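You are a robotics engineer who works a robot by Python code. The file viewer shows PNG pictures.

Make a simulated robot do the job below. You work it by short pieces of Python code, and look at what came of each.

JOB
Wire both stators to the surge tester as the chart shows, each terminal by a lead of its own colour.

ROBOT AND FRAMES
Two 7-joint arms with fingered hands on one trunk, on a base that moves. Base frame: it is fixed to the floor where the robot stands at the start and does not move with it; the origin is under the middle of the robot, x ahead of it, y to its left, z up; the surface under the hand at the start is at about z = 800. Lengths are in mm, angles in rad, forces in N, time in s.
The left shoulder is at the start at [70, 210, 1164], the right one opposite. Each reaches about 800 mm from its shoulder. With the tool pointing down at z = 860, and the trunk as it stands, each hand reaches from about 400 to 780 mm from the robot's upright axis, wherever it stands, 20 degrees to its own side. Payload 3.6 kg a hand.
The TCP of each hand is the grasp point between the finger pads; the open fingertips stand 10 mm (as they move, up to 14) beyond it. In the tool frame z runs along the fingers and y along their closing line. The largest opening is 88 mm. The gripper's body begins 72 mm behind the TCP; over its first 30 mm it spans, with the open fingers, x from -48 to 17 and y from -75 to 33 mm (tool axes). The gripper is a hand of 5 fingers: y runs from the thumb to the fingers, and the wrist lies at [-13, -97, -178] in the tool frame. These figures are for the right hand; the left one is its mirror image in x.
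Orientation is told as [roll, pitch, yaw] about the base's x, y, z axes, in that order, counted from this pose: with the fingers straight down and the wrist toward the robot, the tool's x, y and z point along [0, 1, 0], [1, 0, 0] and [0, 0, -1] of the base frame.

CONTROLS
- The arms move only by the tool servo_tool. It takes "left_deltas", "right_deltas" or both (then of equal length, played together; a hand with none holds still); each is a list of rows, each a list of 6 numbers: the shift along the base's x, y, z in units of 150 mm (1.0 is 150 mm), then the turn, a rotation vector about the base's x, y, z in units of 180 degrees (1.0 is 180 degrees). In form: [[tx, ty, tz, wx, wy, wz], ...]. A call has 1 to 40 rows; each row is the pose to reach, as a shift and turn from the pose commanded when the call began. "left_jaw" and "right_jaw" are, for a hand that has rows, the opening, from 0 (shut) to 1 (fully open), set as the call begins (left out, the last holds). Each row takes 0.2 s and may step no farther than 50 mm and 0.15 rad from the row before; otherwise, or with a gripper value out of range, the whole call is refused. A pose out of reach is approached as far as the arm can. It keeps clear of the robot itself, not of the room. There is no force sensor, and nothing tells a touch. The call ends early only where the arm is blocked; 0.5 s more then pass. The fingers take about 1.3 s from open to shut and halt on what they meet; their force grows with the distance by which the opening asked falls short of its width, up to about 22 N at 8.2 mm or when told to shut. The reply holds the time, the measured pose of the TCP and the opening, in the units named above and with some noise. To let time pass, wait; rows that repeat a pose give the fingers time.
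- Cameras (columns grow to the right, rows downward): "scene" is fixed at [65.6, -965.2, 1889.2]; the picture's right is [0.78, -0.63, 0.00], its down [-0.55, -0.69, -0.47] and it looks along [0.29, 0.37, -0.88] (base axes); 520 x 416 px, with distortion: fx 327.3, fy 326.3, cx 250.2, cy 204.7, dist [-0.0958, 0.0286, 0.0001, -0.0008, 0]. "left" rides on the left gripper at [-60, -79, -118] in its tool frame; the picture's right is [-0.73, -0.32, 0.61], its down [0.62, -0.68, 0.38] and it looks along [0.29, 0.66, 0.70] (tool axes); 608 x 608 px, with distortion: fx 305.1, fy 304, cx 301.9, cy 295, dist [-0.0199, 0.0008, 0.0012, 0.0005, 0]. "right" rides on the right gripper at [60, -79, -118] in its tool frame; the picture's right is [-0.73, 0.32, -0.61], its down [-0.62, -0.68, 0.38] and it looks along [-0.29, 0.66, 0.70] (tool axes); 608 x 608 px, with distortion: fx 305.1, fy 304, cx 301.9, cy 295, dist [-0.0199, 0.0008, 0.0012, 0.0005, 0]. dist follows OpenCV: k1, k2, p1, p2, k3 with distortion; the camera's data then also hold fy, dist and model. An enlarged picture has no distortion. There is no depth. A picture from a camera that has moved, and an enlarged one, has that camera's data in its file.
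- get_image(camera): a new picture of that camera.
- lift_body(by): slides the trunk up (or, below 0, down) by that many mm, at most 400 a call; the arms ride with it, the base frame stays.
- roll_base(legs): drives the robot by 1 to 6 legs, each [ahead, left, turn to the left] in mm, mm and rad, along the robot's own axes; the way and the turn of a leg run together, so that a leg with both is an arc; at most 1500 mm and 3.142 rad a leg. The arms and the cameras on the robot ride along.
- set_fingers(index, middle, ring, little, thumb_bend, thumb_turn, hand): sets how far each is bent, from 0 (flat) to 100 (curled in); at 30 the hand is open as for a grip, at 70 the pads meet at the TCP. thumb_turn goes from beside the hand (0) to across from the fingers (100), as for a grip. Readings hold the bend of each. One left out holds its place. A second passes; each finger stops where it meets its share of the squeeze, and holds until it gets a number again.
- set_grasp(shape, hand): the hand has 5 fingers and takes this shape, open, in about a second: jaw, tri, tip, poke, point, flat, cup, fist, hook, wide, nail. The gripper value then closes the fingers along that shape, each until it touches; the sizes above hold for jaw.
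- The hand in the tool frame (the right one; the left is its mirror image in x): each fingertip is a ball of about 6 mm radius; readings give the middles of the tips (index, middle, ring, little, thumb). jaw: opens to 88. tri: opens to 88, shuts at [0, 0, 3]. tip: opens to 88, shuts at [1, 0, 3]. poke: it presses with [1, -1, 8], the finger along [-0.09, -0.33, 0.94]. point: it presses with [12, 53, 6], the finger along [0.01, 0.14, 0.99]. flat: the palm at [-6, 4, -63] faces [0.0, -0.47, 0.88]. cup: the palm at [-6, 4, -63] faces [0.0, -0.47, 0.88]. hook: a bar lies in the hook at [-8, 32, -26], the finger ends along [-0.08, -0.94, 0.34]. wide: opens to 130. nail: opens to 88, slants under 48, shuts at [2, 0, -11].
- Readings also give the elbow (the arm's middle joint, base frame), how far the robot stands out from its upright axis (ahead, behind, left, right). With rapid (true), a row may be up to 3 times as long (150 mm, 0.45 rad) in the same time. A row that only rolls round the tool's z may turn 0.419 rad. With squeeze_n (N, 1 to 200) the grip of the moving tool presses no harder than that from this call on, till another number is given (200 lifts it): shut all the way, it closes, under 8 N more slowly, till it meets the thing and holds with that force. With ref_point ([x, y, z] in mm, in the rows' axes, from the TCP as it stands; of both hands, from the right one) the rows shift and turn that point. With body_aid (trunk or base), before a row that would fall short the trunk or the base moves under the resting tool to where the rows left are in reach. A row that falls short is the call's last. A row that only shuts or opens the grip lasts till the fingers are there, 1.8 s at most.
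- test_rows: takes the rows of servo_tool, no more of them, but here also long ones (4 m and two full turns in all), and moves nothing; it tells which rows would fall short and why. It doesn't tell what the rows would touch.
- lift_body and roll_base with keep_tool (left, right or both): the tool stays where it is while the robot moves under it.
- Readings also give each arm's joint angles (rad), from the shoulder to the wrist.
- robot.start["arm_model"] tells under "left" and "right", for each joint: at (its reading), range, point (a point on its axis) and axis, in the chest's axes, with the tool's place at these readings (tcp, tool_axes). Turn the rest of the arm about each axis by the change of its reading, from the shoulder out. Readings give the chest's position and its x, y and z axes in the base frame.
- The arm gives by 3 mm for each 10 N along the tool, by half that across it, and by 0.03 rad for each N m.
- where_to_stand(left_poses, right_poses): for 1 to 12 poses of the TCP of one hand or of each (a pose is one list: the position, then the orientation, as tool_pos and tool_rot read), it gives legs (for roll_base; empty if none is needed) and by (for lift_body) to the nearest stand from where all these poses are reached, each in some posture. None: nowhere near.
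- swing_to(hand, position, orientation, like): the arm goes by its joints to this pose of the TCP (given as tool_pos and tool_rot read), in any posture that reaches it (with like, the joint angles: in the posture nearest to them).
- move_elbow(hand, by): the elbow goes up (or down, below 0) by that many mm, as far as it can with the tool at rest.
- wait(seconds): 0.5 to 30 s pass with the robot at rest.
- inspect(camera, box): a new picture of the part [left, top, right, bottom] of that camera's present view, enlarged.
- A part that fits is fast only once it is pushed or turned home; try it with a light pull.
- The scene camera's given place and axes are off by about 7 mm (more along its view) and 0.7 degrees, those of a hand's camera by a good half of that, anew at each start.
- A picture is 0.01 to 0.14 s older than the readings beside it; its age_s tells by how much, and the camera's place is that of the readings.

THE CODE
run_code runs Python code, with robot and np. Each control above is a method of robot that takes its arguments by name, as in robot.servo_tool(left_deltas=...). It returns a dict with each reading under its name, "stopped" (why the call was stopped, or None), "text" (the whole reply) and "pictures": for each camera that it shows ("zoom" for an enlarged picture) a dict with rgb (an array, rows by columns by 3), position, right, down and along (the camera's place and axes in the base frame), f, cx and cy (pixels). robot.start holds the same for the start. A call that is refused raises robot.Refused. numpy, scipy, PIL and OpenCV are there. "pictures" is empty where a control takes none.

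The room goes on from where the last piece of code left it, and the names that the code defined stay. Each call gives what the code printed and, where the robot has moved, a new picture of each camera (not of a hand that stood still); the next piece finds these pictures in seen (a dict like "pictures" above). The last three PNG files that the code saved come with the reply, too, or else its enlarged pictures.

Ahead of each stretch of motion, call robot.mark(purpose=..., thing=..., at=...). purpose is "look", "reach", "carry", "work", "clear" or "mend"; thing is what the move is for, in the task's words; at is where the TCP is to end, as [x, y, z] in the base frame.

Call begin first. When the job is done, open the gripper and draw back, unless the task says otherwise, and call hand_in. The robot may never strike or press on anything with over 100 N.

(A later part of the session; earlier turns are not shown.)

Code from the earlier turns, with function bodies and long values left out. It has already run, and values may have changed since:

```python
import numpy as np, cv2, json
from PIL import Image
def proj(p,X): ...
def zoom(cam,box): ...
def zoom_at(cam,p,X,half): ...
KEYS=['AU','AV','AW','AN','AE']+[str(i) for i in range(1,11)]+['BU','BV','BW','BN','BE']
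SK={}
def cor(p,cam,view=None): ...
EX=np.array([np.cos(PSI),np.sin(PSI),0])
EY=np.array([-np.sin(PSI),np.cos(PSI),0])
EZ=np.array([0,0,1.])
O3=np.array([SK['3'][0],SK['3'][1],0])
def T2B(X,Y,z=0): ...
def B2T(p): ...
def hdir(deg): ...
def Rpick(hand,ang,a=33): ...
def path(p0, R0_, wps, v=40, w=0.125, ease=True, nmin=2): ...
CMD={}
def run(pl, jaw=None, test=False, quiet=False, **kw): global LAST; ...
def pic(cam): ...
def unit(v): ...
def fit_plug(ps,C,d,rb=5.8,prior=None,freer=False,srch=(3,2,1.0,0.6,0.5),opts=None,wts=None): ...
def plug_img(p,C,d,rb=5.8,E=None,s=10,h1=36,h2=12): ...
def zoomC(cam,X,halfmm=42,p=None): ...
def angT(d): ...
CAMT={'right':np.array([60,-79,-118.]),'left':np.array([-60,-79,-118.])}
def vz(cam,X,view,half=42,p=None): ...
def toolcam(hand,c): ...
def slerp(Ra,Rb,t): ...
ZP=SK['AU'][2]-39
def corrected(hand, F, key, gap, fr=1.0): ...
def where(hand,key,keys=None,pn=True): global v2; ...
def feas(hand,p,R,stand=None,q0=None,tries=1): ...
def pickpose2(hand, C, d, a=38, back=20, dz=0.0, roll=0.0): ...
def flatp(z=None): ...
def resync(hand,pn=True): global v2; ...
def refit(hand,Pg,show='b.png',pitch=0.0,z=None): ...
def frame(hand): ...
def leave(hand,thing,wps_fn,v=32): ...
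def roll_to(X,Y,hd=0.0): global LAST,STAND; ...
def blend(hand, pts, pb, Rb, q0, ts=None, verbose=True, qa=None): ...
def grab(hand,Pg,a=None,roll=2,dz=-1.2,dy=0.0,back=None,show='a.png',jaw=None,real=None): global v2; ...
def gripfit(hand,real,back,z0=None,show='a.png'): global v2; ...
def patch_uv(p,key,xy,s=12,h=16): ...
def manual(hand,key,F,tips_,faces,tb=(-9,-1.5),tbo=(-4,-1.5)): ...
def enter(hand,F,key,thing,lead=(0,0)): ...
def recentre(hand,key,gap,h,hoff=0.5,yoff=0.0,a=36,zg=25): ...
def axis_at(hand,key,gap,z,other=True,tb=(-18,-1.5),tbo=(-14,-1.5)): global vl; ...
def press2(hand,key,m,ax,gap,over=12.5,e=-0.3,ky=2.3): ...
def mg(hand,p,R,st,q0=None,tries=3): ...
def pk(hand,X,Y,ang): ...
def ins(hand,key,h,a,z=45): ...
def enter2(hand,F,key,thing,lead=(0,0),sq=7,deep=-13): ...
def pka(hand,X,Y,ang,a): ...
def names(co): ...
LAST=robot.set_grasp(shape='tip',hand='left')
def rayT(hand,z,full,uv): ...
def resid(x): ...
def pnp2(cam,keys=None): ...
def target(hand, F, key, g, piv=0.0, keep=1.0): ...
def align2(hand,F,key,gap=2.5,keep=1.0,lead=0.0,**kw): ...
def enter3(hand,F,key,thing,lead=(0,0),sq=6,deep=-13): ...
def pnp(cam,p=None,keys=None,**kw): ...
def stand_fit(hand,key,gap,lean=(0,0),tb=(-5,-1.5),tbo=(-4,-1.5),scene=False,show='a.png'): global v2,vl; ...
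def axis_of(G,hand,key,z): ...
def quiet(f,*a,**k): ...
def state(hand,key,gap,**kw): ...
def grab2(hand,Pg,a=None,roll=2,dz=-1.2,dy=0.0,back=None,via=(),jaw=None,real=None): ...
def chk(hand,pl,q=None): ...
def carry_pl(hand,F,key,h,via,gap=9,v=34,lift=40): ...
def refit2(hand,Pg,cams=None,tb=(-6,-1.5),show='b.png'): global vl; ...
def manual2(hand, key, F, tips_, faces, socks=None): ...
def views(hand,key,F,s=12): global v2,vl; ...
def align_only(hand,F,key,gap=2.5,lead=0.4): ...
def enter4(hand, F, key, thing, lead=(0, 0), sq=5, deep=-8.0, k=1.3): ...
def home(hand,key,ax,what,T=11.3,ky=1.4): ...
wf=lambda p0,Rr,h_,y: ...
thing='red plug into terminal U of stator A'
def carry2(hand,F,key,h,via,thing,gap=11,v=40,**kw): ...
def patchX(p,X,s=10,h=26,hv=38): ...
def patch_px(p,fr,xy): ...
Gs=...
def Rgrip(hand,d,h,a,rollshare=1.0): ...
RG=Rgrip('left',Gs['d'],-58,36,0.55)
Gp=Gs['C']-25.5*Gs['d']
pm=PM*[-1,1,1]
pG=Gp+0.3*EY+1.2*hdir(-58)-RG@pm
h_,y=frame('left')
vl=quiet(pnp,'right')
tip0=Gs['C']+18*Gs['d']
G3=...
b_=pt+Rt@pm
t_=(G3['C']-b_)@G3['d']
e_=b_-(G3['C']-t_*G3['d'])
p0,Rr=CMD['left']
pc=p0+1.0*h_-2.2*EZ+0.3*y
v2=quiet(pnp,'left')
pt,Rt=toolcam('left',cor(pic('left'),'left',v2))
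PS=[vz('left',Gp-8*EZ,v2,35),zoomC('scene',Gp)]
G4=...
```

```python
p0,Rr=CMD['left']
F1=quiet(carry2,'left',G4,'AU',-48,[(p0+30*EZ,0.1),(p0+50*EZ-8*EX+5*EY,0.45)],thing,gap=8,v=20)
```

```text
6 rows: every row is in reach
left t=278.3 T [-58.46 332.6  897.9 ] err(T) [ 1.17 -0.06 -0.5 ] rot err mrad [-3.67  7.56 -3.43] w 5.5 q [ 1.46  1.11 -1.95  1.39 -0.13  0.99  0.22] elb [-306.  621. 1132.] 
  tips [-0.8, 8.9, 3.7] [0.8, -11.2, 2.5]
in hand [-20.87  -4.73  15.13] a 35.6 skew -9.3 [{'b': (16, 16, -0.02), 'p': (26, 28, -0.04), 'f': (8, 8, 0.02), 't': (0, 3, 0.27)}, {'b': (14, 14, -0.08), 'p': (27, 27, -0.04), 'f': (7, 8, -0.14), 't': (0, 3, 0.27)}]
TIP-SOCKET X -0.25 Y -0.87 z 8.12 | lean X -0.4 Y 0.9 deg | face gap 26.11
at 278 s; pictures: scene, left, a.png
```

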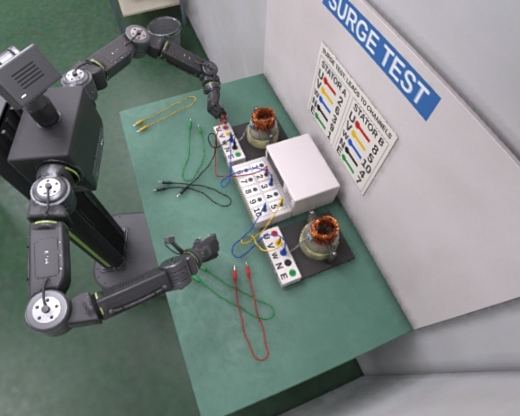

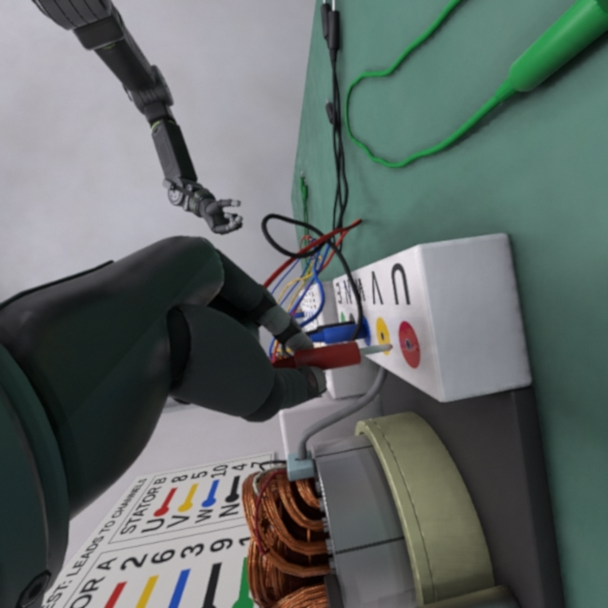

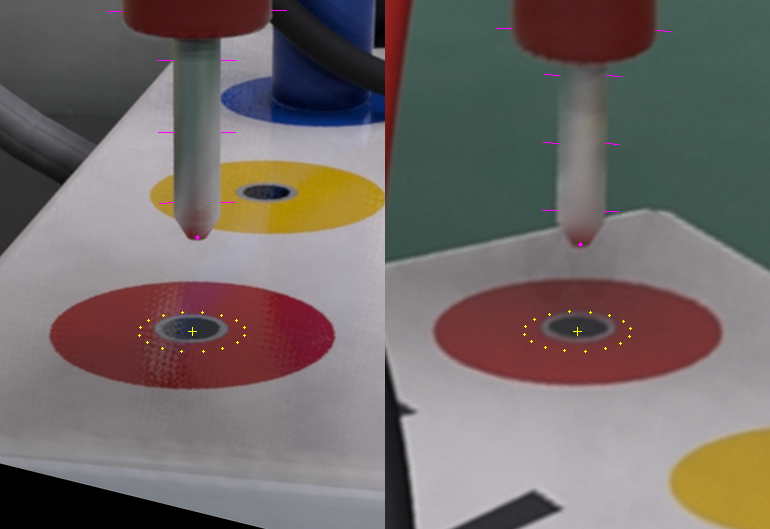

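```python
hand='left'; key='AU'
robot.mark(purpose='work',thing=thing,at=corrected(hand,F1,key,-18)[0].round().tolist())
quiet(run,{hand:[(p+0.2*EY,R) for p,R in [corrected(hand,F1,key,g) for g in (3.5,0.5,-3,-7,-10.5,-14.5)]]},squeeze_n=13)
m,ax,gap=quiet(state,hand,key,6.5)
```

```text
left t=279.9 T [-59.95 332.33 882.4 ] err(T) [-0.25 -2.11  6.6 ] rot err mrad [-2.05  6.85 -5.99] w 5.4 q [ 1.43  1.09 -1.98  1.34 -0.06  1.01  0.13] elb [-298.  613. 1125.] 
pinch rel socket h 2.1 y 2.5 z 34.1 gap [4.35 4.1  4.25 4.25 4.05 3.9 ] [-0.6, 11.5, 3.4] [6.2, -6.1, 1.1]
gap 6.6, top leans h 3.9 y 4.5 deg [{'b': (17, 25, -0.01), 'p': (6, 6, -0.16), 'f': (4, 8, 0.05)}, {'b': (4, 15, -0.28), 'p': (0, 2, 0.4), 'f': (4, 8, -0.13)}]
axis at the pinch h 2.6 y 3.1
at 280 s; pictures: scene, left, a.png
```

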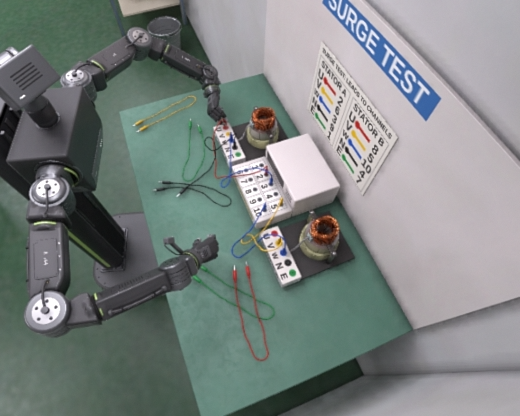

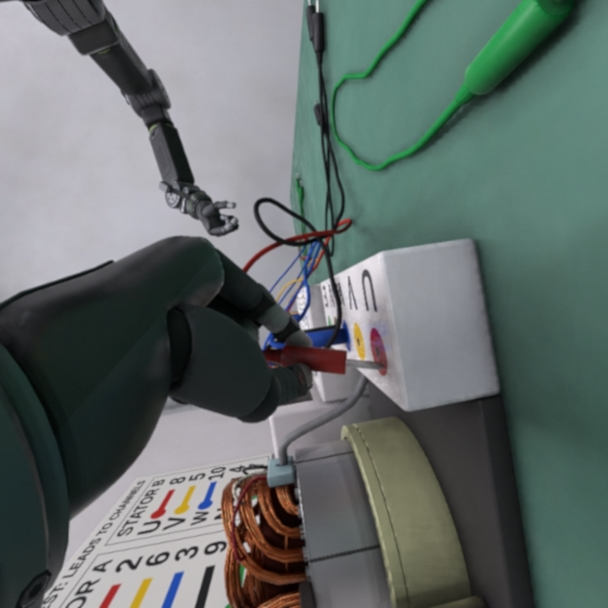

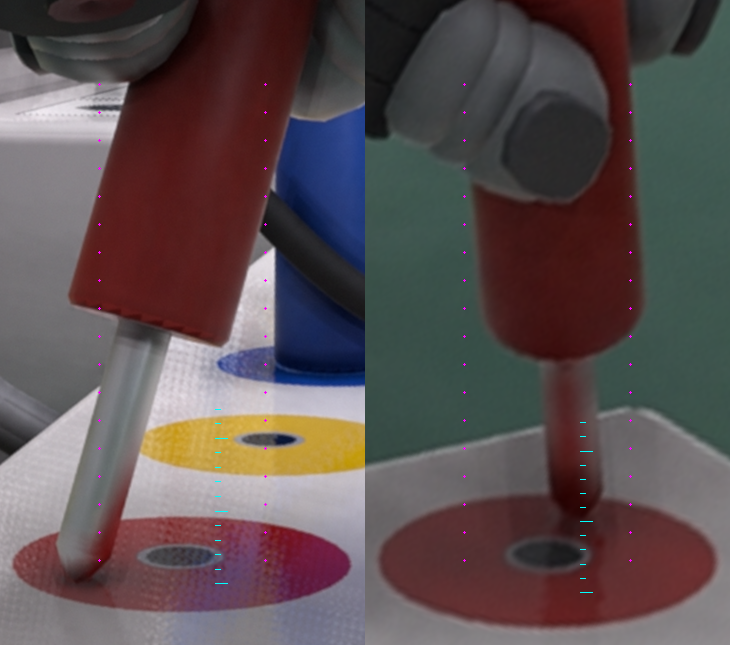

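```python
robot.mark(purpose='mend',thing=thing,at=(CMD[hand][0]+14*EZ).round().tolist())
p0,Rr=CMD[hand]; h_,y=frame(hand)
quiet(run,{hand:[(p0+7*EZ,Rr),(p0+13*EZ+2*y,Rr)]},squeeze_n=9)
print(LAST['left_fingertips'][0],LAST['left_fingertips'][4])
F2=quiet(views,hand,key,F1)
```

```text
left t=280.8 T [-59.36 334.09 890.3 ] err(T) [1.83 0.99 1.5 ] rot err mrad [ 3.35  9.25 -1.94] w 5.4 q [ 1.46  1.1  -1.98  1.37 -0.09  0.99  0.16] elb [-301.  620. 1129.] 
[-2.5, 7.8, 4.0] [-1.9, -9.9, 1.8]
at 281 s; pictures: scene, left, a.png
```

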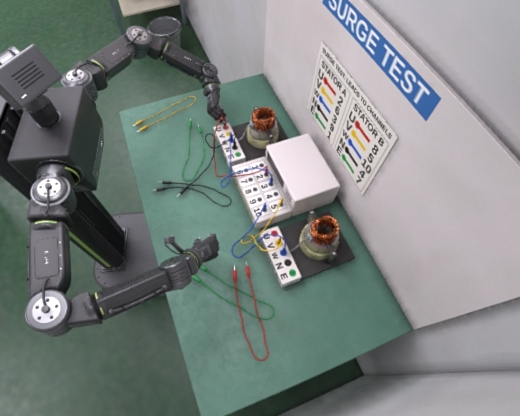

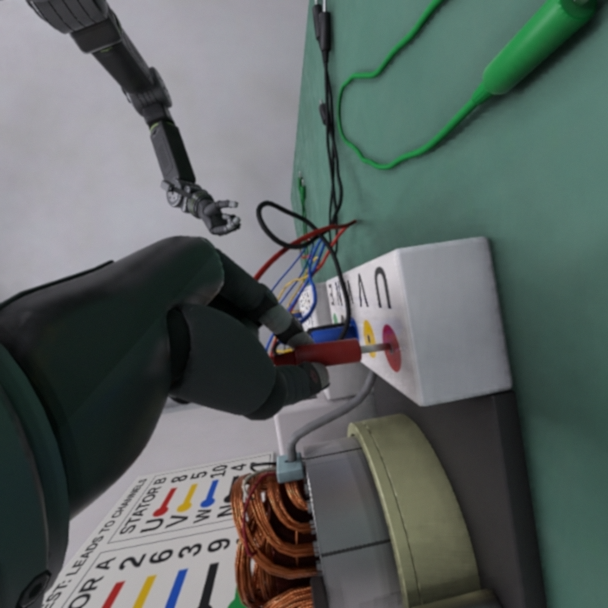

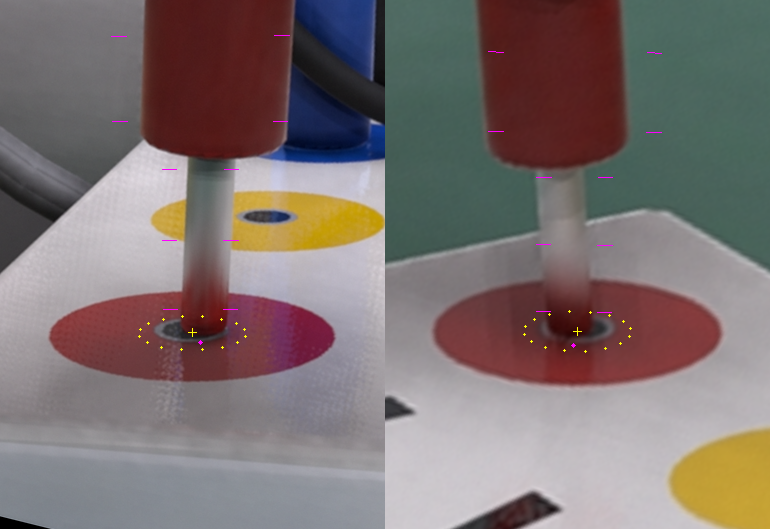

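```python
F3=manual(hand,key,F2,[(203,349),(570,350)],[(214,143),(557,143)],tb=(-9,-1.5),tbo=(-9,-1.5))
m=quiet(where,hand,key); axis_of(F3,hand,key,m[2]);
```

```text
tip [-0.87 -0.26 -1.48] [0.04 0.04] face [-1.77  0.55 16.69] [0.25 0.25]
TIP-SOCKET X -0.78 Y -0.55 z -1.15 | lean X 3.2 Y -2.7 deg [{'b': (16, 16, 0.05), 'p': (28, 28, 0.0), 'f': (6, 8, 0.05)}, {'b': (16, 16, -0.14), 'p': (23, 25, 0.03), 'f': (8, 8, -0.07)}]
pinch rel socket h 2.0 y 1.6 z 41.2 gap [4.6  4.85 5.   5.05 4.8  4.6 ] [-2.5, 7.8, 4.0] [-1.9, -9.9, 1.8]
axis at the pinch h -3.1 y 1.4
at 281 s; pictures: a.png
```

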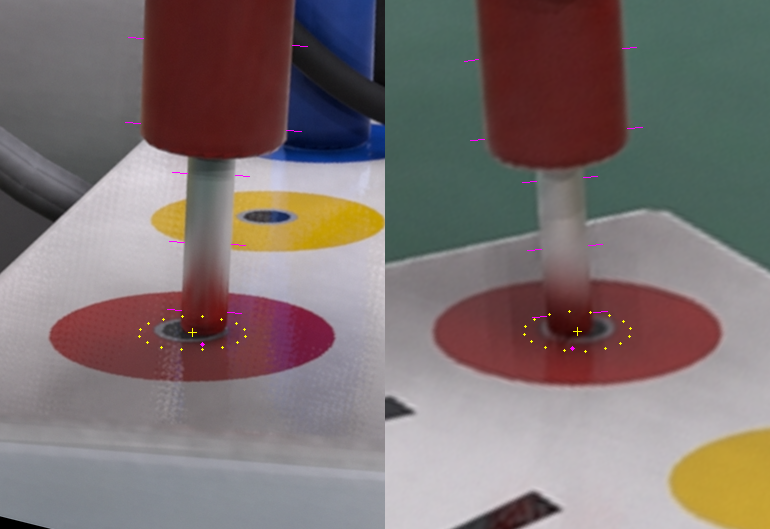

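```python
robot.mark(purpose='work',thing=thing,at=(CMD[hand][0]-18*EZ).round().tolist())
p0,Rr=CMD[hand]; h_,y=frame(hand); c=3.2*h_-1.8*y
quiet(run,{hand:[(p0+0.7*c-1*EZ,Rr),(p0+c-4*EZ,Rr),(p0+c-7.5*EZ,Rr)]})
m,ax,gap=quiet(state,hand,key,11.5)
```

```text
left t=282.2 T [-56.76 332.2  881.8 ] err(T) [0.96 0.28 0.5 ] rot err mrad [ 3.35  9.25 -1.94] w 5.1 q [ 1.44  1.08 -1.97  1.34 -0.07  1.    0.14] elb [-296.  613. 1125.] 
pinch rel socket h 4.5 y 0.7 z 33.9 gap [4.   4.2  4.35 4.35 4.15 3.95] [-1.2, 8.5, 4.1] [0.6, -9.1, 2.3]
gap 10.6, top leans h 0.4 y 1.8 deg [{'b': (24, 24, 0.05), 'p': (16, 16, 0.02), 'f': (8, 8, 0.03)}, {'b': (15, 24, -0.18), 'p': (6, 10, -0.1), 'f': (8, 8, -0.04)}]
axis at the pinch h 0.3 y 1.1
at 282 s; pictures: scene, left, a.png
```

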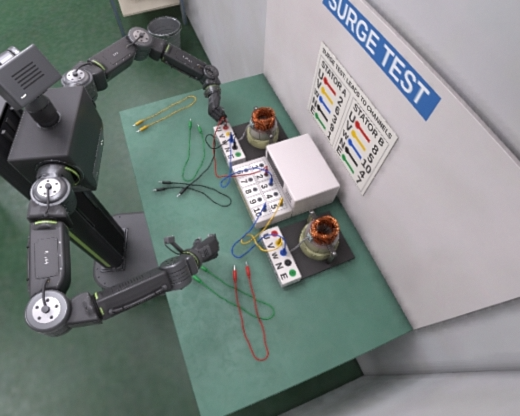

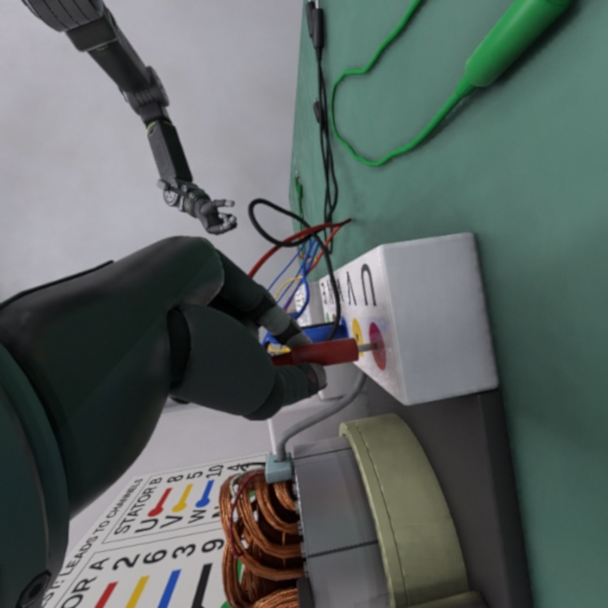

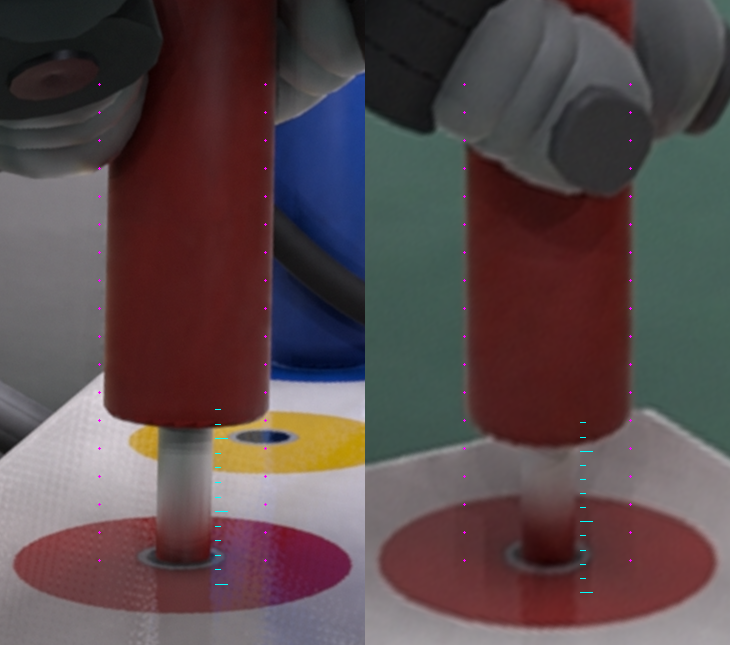

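```python
p0,Rr=CMD[hand]; h_,y=frame(hand)
quiet(run,{hand:[(p0-1.4*y-2*EZ,Rr),(p0-2.0*y-5*EZ,Rr),(p0-2.3*y-7.5*EZ,Rr)]},squeeze_n=15)
m,ax,gap=quiet(state,hand,key,6)
```

```text
left t=283.1 T [-54.99 331.61 878.9 ] err(T) [ 1.01 -1.84  5.1 ] rot err mrad [ 0.65  8.04 -3.47] w 5.0 q [ 1.42  1.07 -1.97  1.32 -0.07  1.01  0.13] elb [-297.  611. 1122.] 
pinch rel socket h 5.5 y -1.2 z 29.9 gap [3.6  3.8  3.9  3.95 3.75 3.6 ] [-0.9, 5.5, 1.8] [2.8, -4.4, 0.4]
gap 5.7, top leans h -6.0 y -0.7 deg [{'b': (24, 28, 0.07), 'f': (4, 8, 0.55)}, {'b': (13, 27, -0.18), 'f': (4, 8, 0.03)}]
axis at the pinch h -3.7 y -0.4
at 283 s; pictures: scene, left, a.png
```

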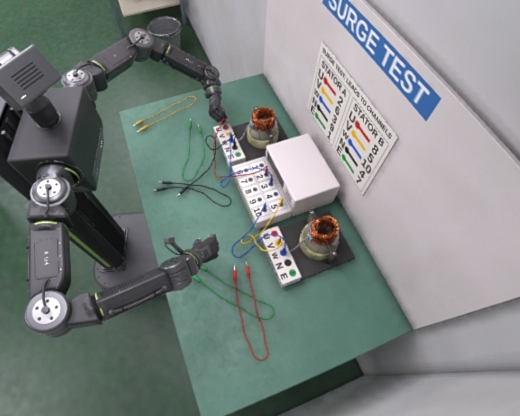

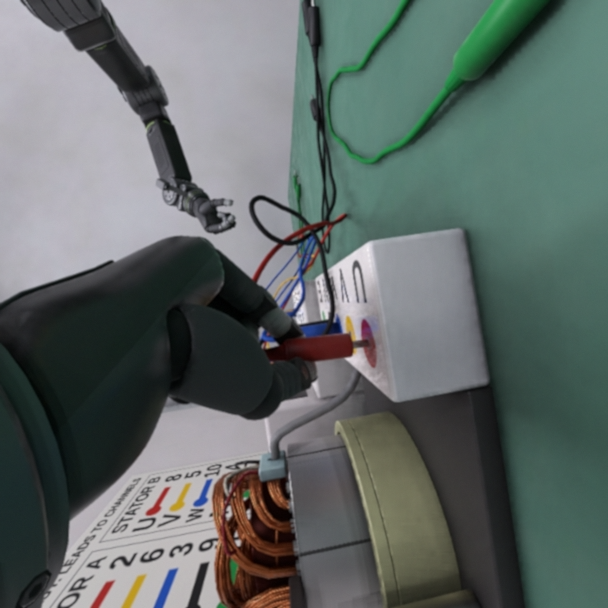

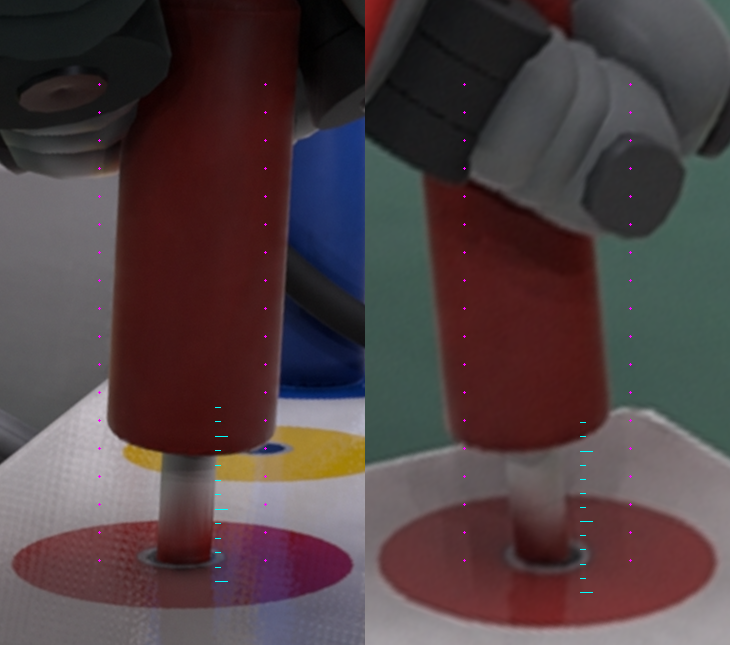

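```python
for hh in (-48,-35): print(feas(hand,*ins(hand,key,hh,50,34))[:3])
robot.mark(purpose='mend',thing=thing,at=(SK[key]+34*EZ).round().tolist())
m=quiet(recentre,hand,key,9.8,-42,hoff=-0.3,yoff=0.8,a=50,zg=24)
m,ax,gap=quiet(state,hand,key,9.8,lean=(-2,0))
```

```text
(array([ 1.41,  1.08, -1.78,  1.42, -0.59,  0.96,  0.62]), np.float64(8.186614590418412e-14), np.float64(0.4503187554948971))
(array([ 1.36,  1.17, -1.73,  1.59, -0.71,  0.72,  0.86]), np.float64(2.723829855570018e-13), np.float64(0.6963972196690399))
left t=286.4 T [-60.69 334.3  878.7 ] err(T) [ 0.59 -1.3   0.54] rot err mrad [-0.06 11.39  0.9 ] w 17.6 q [ 1.67  1.08 -2.16  1.51 -0.37  0.79  0.55] elb [-295.  615. 1158.] 
pinch rel socket h -1.0 y 0.2 z 29.6 gap [7.75 3.9  3.6  6.6  6.85 7.75] [0.1, 15.1, 4.2] [0.4, -16.4, 2.8]
pinch rel socket h -1.0 y 0.2 z 29.6 gap [7.75 3.95 3.6  6.6  6.85 7.75] [0.1, 15.1, 4.2] [0.4, -16.4, 2.8]
gap 9.5, top leans h 0.2 y 3.2 deg [{'b': (20, 20, -0.02), 'p': (9, 12, -0.04), 'f': (8, 8, 0.01)}, {'b': (12, 20, -0.16), 'p': (8, 12, 0.02), 'f': (8, 8, -0.02)}]
axis at the pinch h 0.1 y 1.8
at 287 s; pictures: scene, left, a.png
```

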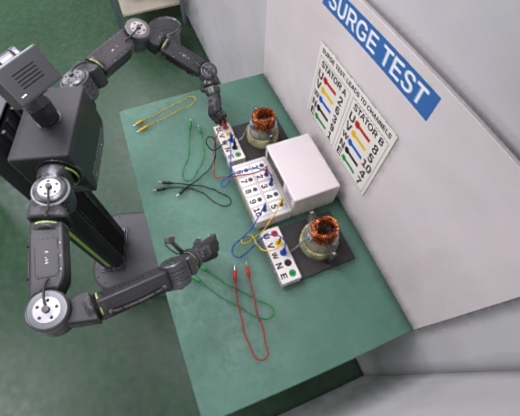

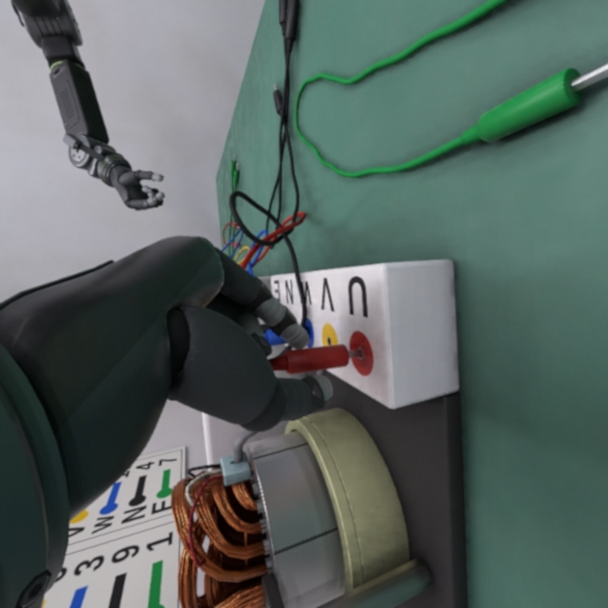

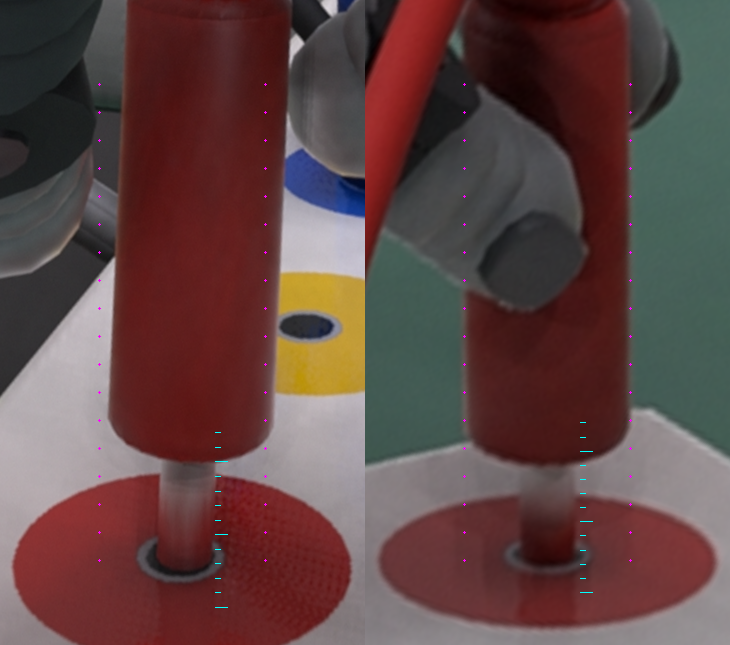

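```python
robot.mark(purpose='work',thing=thing,at=(CMD[hand][0]-12*EZ).round().tolist())
p0,Rr=CMD[hand]; h_,y=frame(hand)
pc=p0+2.0*h_+4*EZ+0.3*y
quiet(run,{hand:[(pc,Rr)]*3},jaw={hand:0},squeeze_n=14)
m,ax,gap=quiet(state,hand,key,9.5)
```

```text
left t=288.0 T [-58.23 333.83 880.9 ] err(T) [ 1.77 -0.21 -1.26] rot err mrad [ 1.67 12.39  0.9 ] w 4.9 q [ 1.68  1.08 -2.16  1.51 -0.37  0.79  0.56] elb [-294.  614. 1161.] 
pinch rel socket h 1.2 y 1.0 z 32.6 gap [3.7  4.6  2.7  3.45 2.35 7.7 ] [-0.6, 8.6, 2.5] [-1.6, -9.9, 3.3]
gap 9.6, top leans h 3.4 y 0.8 deg [{'b': (26, 26, 0.01), 'p': (8, 11, 0.02), 'f': (8, 8, 0.02)}, {'b': (19, 26, -0.14), 'p': (8, 11, 0.06), 'f': (8, 8, -0.01)}]
axis at the pinch h 2.2 y 0.5
at 288 s; pictures: scene, left, a.png
```

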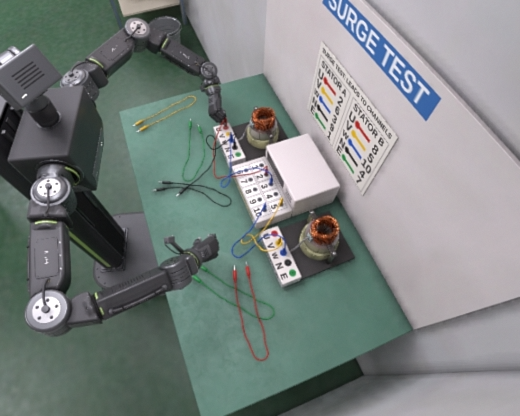

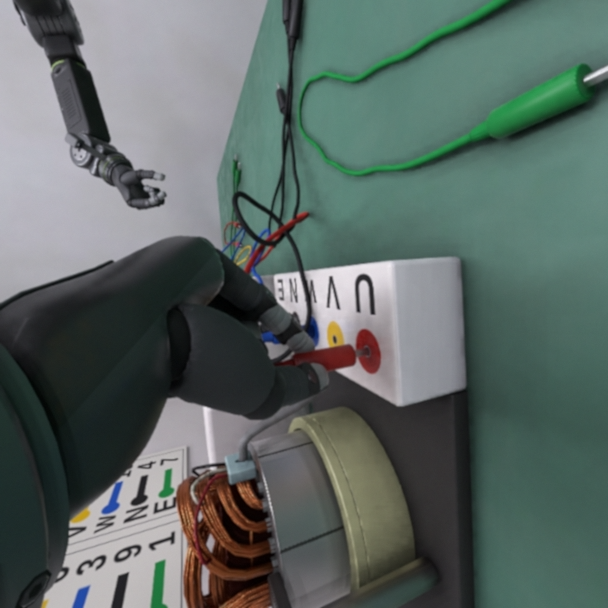

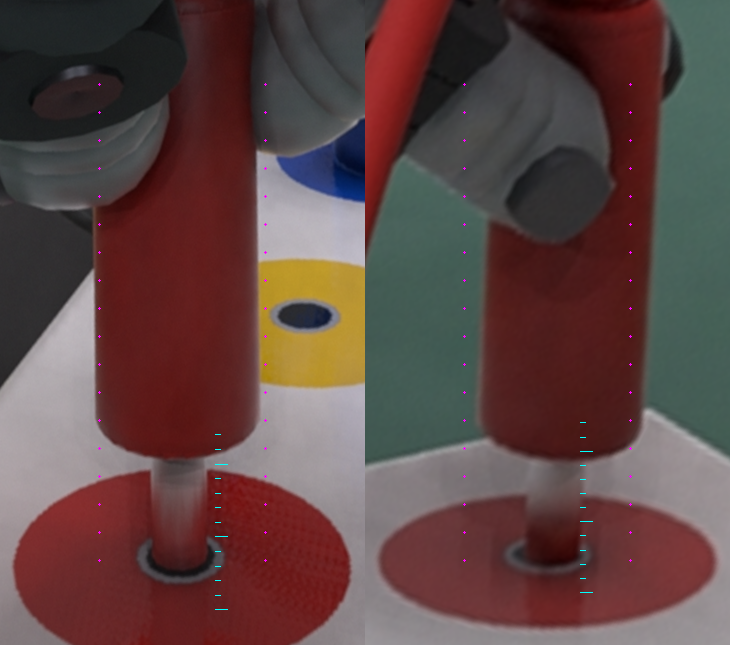

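```python
p0,Rr=CMD[hand]; h_,y=frame(hand)
pc=p0-2.8*h_-0.5*y
quiet(run,{hand:[(pc-0.5*EZ,Rr),(pc-4*EZ,Rr),(pc-7.5*EZ-0.3*y,Rr)]},squeeze_n=16)
m,ax,gap=quiet(state,hand,key,6)
```

```text
left t=289.0 T [-61.27 336.42 877.6 ] err(T) [ 0.27 -0.08  2.94] rot err mrad [-2.79 12.11 -0.1 ] w 4.0 q [ 1.67  1.08 -2.15  1.51 -0.37  0.79  0.55] elb [-296.  616. 1160.] 
pinch rel socket h -2.8 y 0.0 z 29.2 gap [7.65 7.55 3.5  7.35 7.2  7.25] [-1.0, 8.7, 3.5] [1.0, -9.0, 2.1]
gap 7.1, top leans h 0.6 y 1.7 deg [{'b': (26, 26, 0.05), 'f': (8, 8, 0.0)}, {'b': (15, 26, -0.1), 'f': (8, 8, -0.0)}]
axis at the pinch h 0.4 y 1.0
at 289 s; pictures: scene, left, a.png
```

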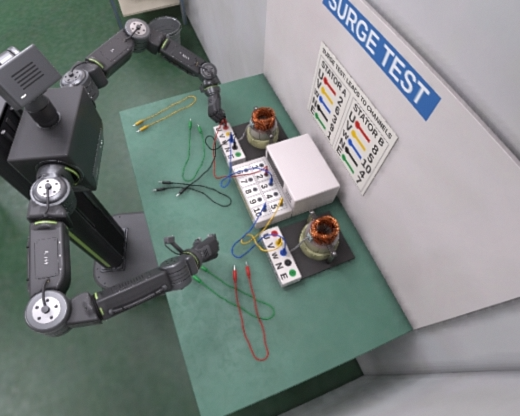

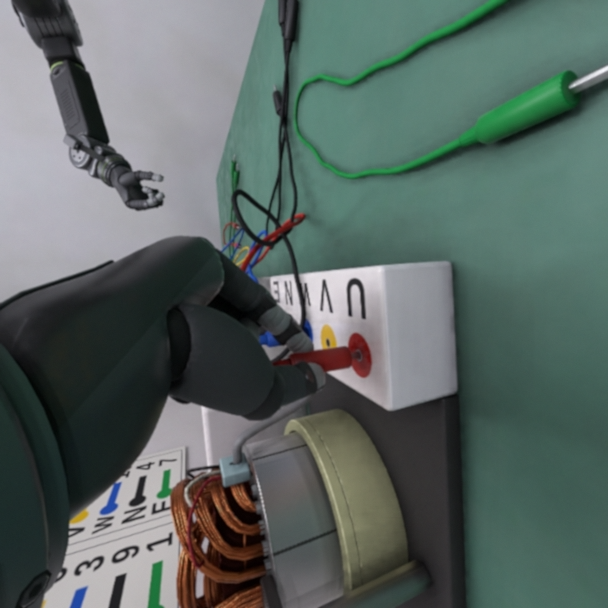

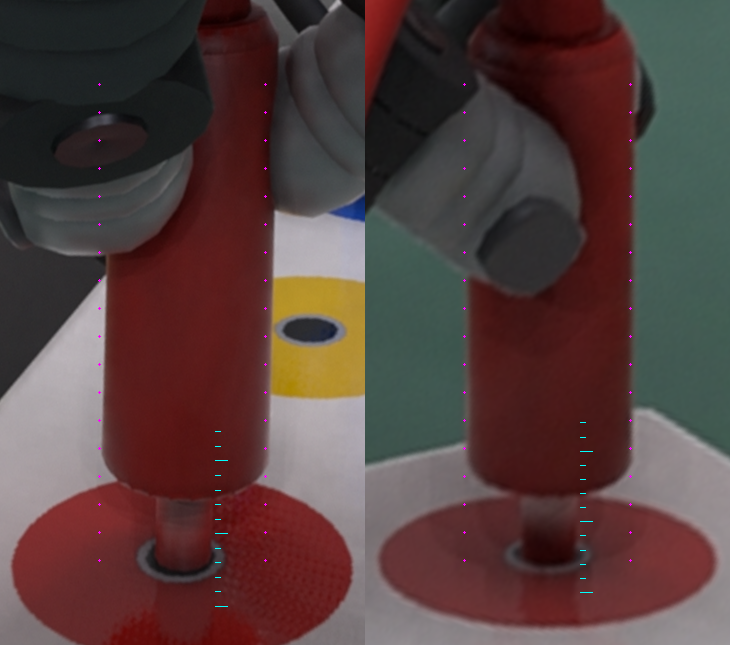

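```python
m,ax,gap=home(hand,key,ax*0.8,'red plug in terminal U of stator A',T=11.5,ky=1.4)
```

```text
left t=290.0 T [-61.75 335.95 869.6 ] err(T) [-1.45 -2.37  6.44] rot err mrad [-5.03 11.97  1.9 ] w 3.4 q [ 1.63  1.08 -2.14  1.48 -0.35  0.79  0.51] elb [-295.  612. 1152.] 
pinch rel socket h -2.5 y -0.4 z 20.6 gap [ 1.   -0.1  -0.2  -0.25  1.8   1.35] [-1.5, 8.0, 4.2] [1.9, -8.6, 2.5]
gap 0.1, top leans h 0.8 y 0.1 deg [{'b': (19, 20, -0.02), 'f': (2, 8, 0.46)}, {'b': (14, 20, -0.12), 'f': (8, 8, -0.02)}]
axis at the pinch h 0.4 y 0.1
left t=291.2 T [-62.18 336.97 873.2 ] err(T) [-0.95 -0.31  0.04] rot err mrad [ 1.31 11.03 -0.1 ] w 1.8 q [ 1.67  1.07 -2.18  1.5  -0.34  0.78  0.52] elb [-291.  610. 1162.] 
pinch rel socket h -2.3 y -0.3 z 23.4 gap [ 0.85 -0.25 -0.25 -0.3  -0.3   1.45] [-1.7, 8.9, 4.2] [0.0, -10.1, 2.8]
at 291 s; pictures: scene, left, a.png, c.png
```

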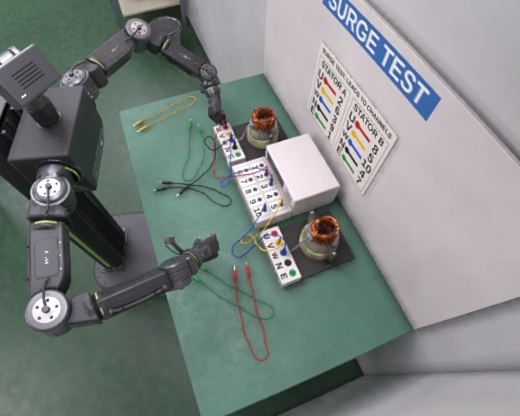

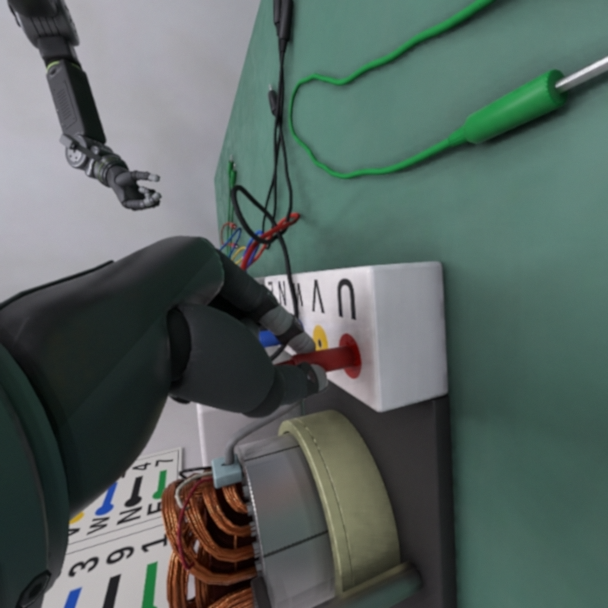

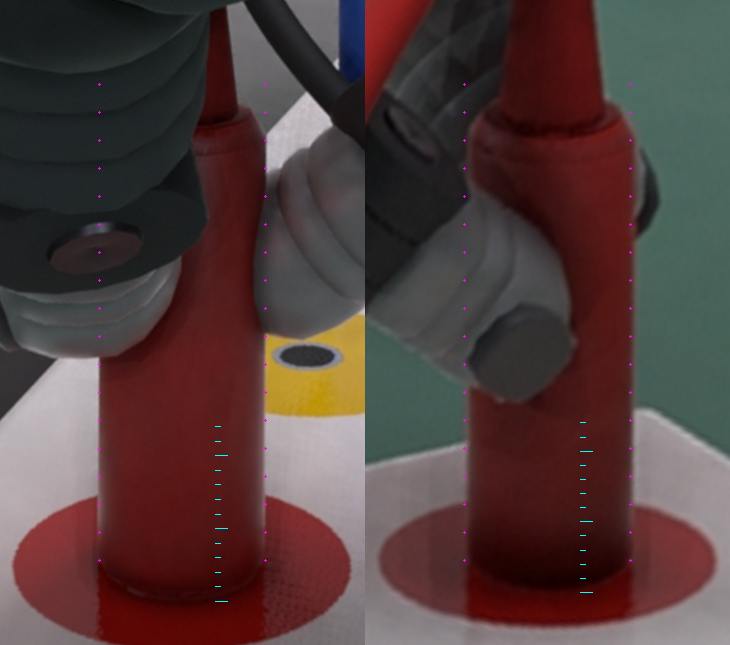

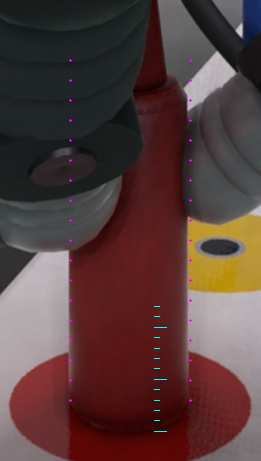

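```python
def find2(X,Y,ang,show='a.png'):
    # coarse search on the body's darkness/colour against the mat, then the edge fit
    C=T2B(X,Y,ZP); d=hdir(ang); zs=zoomC('scene',C-10*d); img=cv2.GaussianBlur(zs['rgb'],(0,0),1.0).astype(float)
    def samp(P):
        uv=proj(zs,P); return img[np.clip(uv[:,1].round().astype(int),0,img.shape[0]-1),np.clip(uv[:,0].round().astype(int),0,img.shape[1]-1)]
    best=None; ts=np.arange(-28,-3,2.0)
    for da in np.arange(-12,12.1,1.5):
        dd=hdir(ang+da); v=unit(C-zs['position']); n=unit(np.cross(v,dd)); nn=np.cross(EZ,dd)
        for off in np.arange(-9,9.1,0.75):
            c=C+off*nn+15*(dd-d); P=c+ts[:,None]*dd
            sc=sum(np.linalg.norm(samp(P+s*4.9*n)-samp(P+s*7.2*n),axis=1).mean()**0.5 for s in (1,-1))-0.02*np.linalg.norm(samp(P+4.9*n)-samp(P-4.9*n),axis=1).mean()
            if best is None or sc>best[0]: best=(sc,c,dd)
    F=fit_plug([zs],best[1],best[2],rb=5.88,prior=flatp(),srch=(2,1.5,1.2,.8,.6)); print('scene fit',B2T(F['C']),round(angT(F['d']),1),F['info'])
    if show: Image.fromarray(plug_img(zs,F['C'],F['d'],5.9,F['E'][0],h1=45,h2=25)).save(show)
    return F['C'],F['d']
Pg1=find2(-158,412,91); Pg2=find2(-183,462,69,show='b.png')
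pG,RG=pickpose2('right',*Pg1,a=38,back=20,roll=3)
quiet(resync,'right'); p0,Rr=CMD['right']
plR=path(p0,Rr,[(T2B(-285,120,985),slerp(Rr,RG,0.4)),(T2B(-215,330,935),slerp(Rr,RG,0.85)),(pG+45*EZ,RG)],42,0.14)
print(chk('right',plR+[(pG,RG)]))
p0,Rr=CMD['left']; h_,y=frame('left'); RL=Rpick('left',232,36); pL=T2B(-190,560,985)
plL=[(p0,Rr)]+path(p0,Rr,[(p0-30*h_+5*EZ,Rr),(p0-80*h_+50*EZ,slerp(Rr,RL,0.2)),(pL,RL)],38,0.14)
print(chk('left',plL)); print('cam',B2T(pL+RL@CAMT['left']))
run({'left':plL,'right':plR},test=True)
```

```text
scene fit [-158.51  413.35  806.93] 88.8 [{'b': (52, 52, 0.0), 'p': (24, 24, -0.21), 't': (3, 3, 0.02)}]
scene fit [-182.51  461.85  806.93] 70.3 [{'b': (11, 11, -0.02), 'p': (12, 12, -0.01)}]

(array([0.51, 0.38, 0.27, 0.18, 0.12, 0.08, 0.07, 0.09, 0.15, 0.23, 0.33, 0.46, 0.47, 0.41, 0.33, 0.27, 0.25, 0.23]), array([ 0.96, -0.17, -1.58,  1.25,  0.44, -0.76,  1.7 ]))
(array([0.57, 0.56, 0.55, 0.54, 0.53, 0.51, 0.49, 0.47, 0.46, 0.44, 0.44, 0.43, 0.44, 0.44, 0.43, 0.41, 0.39, 0.39]), array([ 0.25,  1.98, -0.83,  1.66, -0.13,  1.03,  2.16]))
cam [-239.44  625.04 1115.73]
18 rows: every row is in reach
at 291 s; pictures: scene, a.png, b.png
```

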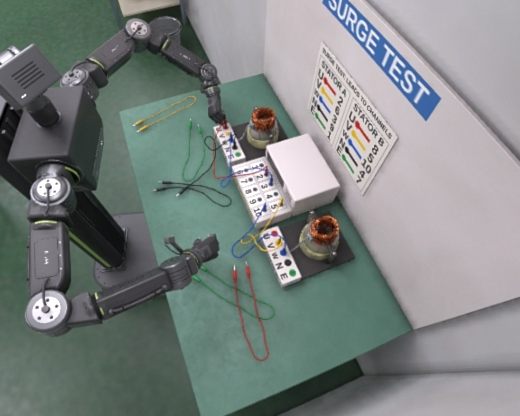

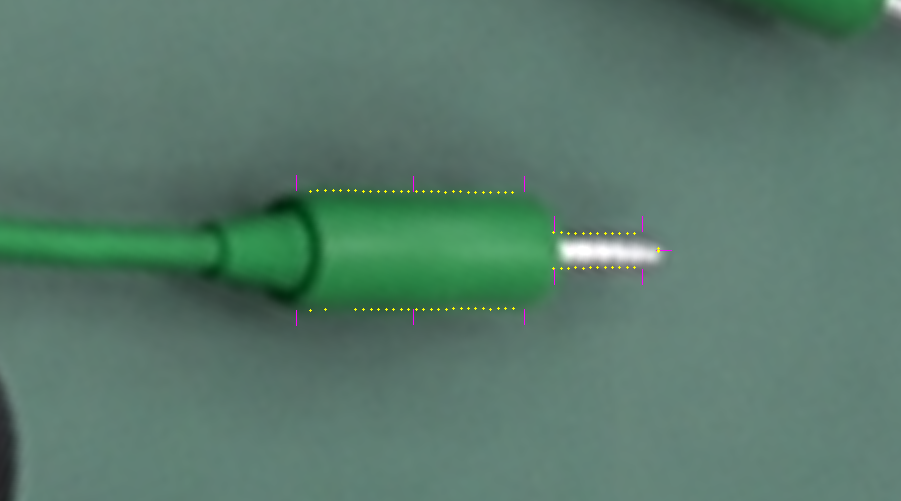

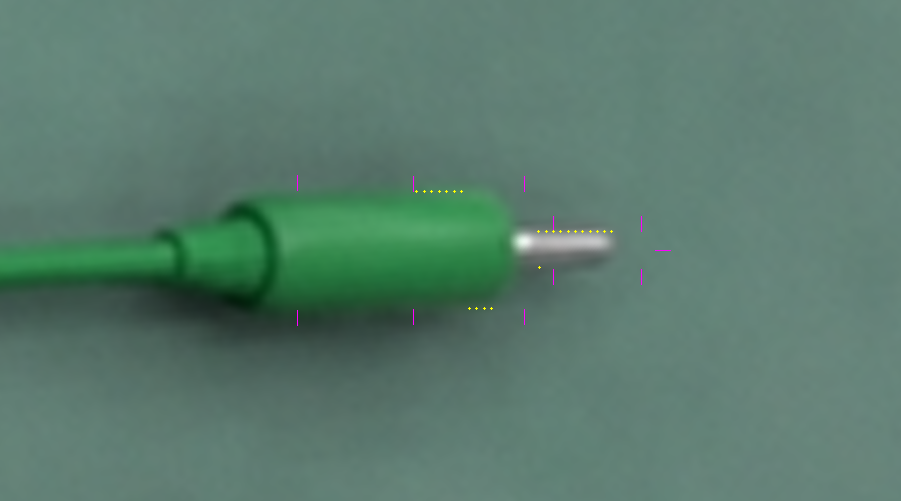

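```python
def cmask(rgb,col):
    f=rgb.astype(float); r,g,b=f[...,0],f[...,1],f[...,2]
    return {'blue':(b>r+45)&(b>g+30),'red':(r>g+55)&(r>b+50)&(g<b+22),'yellow':(r>b+70)&(g>b+45)&(r<g+60),'green':(g>r+40)&(g>b+25),'black':(f.max(2)<62)}[col]
def carve(pics,col,xr,yr,zr,st=2.5):
    g=np.stack(np.meshgrid(np.arange(*xr,st),np.arange(*yr,st),np.arange(*zr,st),indexing='ij'),-1).reshape(-1,3)
    P=O3+g[:,:1]*EX+g[:,1:2]*EY+g[:,2:]*EZ; ok=np.ones(len(g),bool)
    for p in pics:
        mk=cmask(cv2.GaussianBlur(p['rgb'],(0,0),0.8),col); idx=np.where(ok)[0]; uv=proj(p,P[idx]).round().astype(int); h,w=mk.shape
        ins_=(uv[:,0]>=0)&(uv[:,0]<w)&(uv[:,1]>=0)&(uv[:,1]<h); v=np.zeros(len(idx),bool); v[ins_]=mk[uv[ins_,1],uv[ins_,0]]; ok[idx]=v
    return g[ok]
def cablemap(pics,cols,xr,yr,zr=(803,985),s=3.0,name='c.png'):
    H,W=int((xr[1]-xr[0])*s),int((yr[1]-yr[0])*s); im=np.full((H,W,3),235,np.uint8); pxy=lambda X,Y:(int((yr[1]-Y)*s),int((xr[1]-X)*s))
    for k in KEYS:
        t=B2T(SK[k]); cv2.circle(im,pxy(*t[:2]),int(6*s),(150,150,150),1); cv2.putText(im,k,pxy(t[0]-12,t[1]+6),0,0.5,(90,90,90),1)
    for col in cols:
        g=carve(pics,col,xr,yr,zr); c={'blue':(30,60,220),'red':(220,30,30),'yellow':(200,160,0),'green':(0,150,50),'black':(0,0,0)}[col]; done=[]
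        for q in g: cv2.circle(im,pxy(*q[:2]),2,c,-1)
        for q in g[np.argsort(-g[:,2])]:
            if all(np.linalg.norm(q[:2]-o)>24 for o in done): done.append(q[:2]); cv2.putText(im,'%d'%q[2],pxy(q[0],q[1]-3),0,0.42,c,1)
    Image.fromarray(im).save(name)
vl=quiet(pnp,'right'); ctr=T2B(-60,110,880)
zr=vz('right',ctr,vl,150); zs=cor(zoom_at('scene',cor(pic('scene'),'scene'),ctr,55),'scene')
cablemap([zr,zs],['blue','red'],(-190,40),(-60,280))
Image.fromarray(np.hstack([zr['rgb'],cv2.resize(zs['rgb'],(760,608),interpolation=cv2.INTER_CUBIC)])).save('a.png')
```

```text
at 291 s; pictures: c.png, a.png
```

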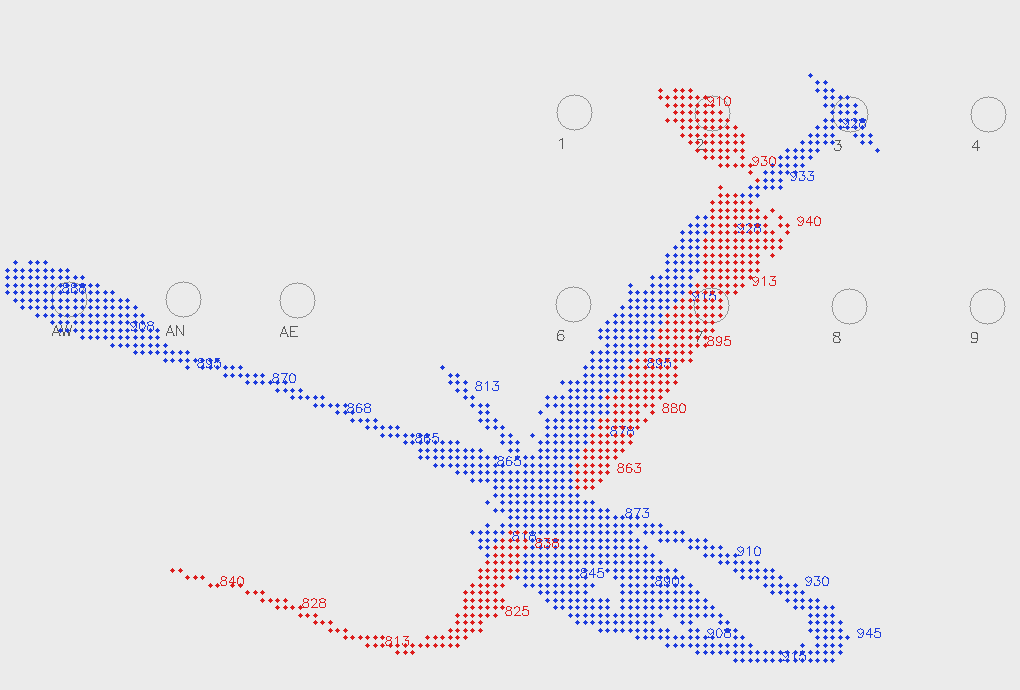

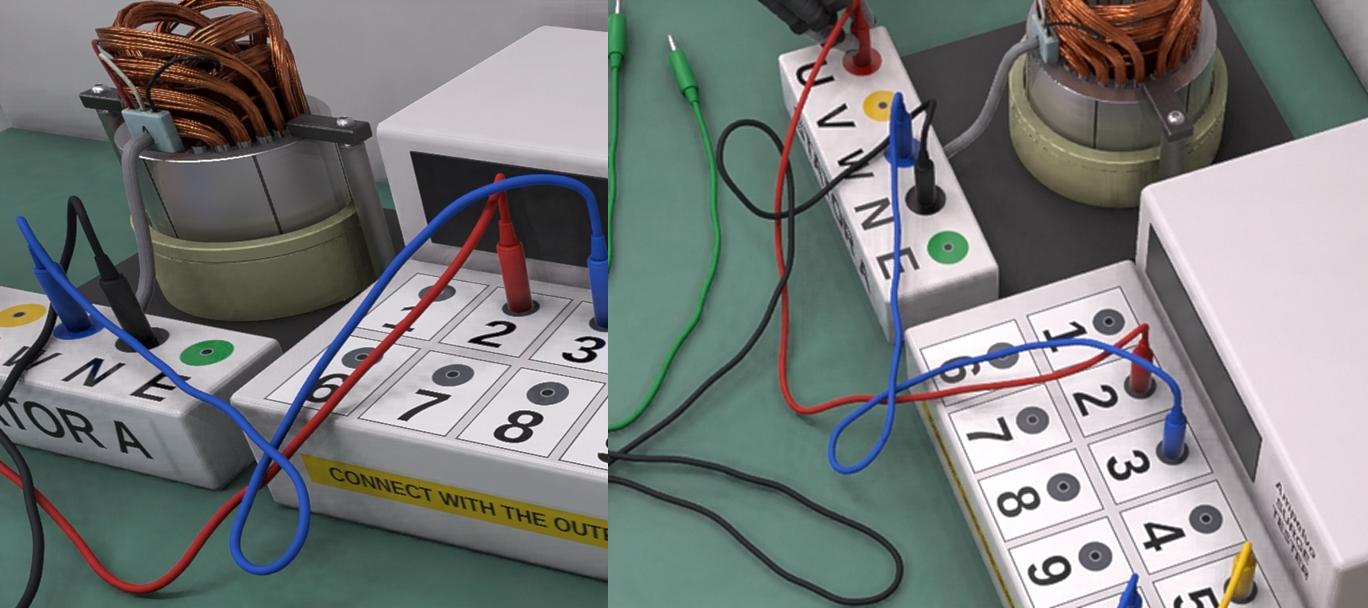

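```python
robot.mark(purpose='reach',thing='green plug for channel 1',at=pG.round().tolist())
quiet(run,{'left':plL,'right':plR},jaw={'left':19/88,'right':19/88},squeeze_n=8)
Pg1b=quiet(refit,'right',Pg1)
```

```text
left t=296.3 T [-188.54  558.69  985.5 ] err(T) [ 1.46 -1.31  0.5 ] rot err mrad [-2.6   0.26  9.2 ] w 18.4 q [ 1.86  1.84 -1.89  1.68 -0.81  1.25  2.67] elb [-494.  720. 1138.] 
right t=296.3 T [-158.15  390.5   853.9 ] err(T) [ 0.44 -1.01  0.12] rot err mrad [-3.43 -0.25 -2.44] w 16.1 q [ 1.11 -0.14 -1.63  1.37  0.53 -0.83  1.79] elb [-363.    2. 1028.] 
hand fit [-158.9   412.97  806.93] 88.2 [{'b': (8, 9, -0.06), 'p': (26, 28, 0.0), 'f': (8, 8, -0.02), 't': (2, 3, 0.03)}]
at 296 s; pictures: scene, right, left, b.png
```

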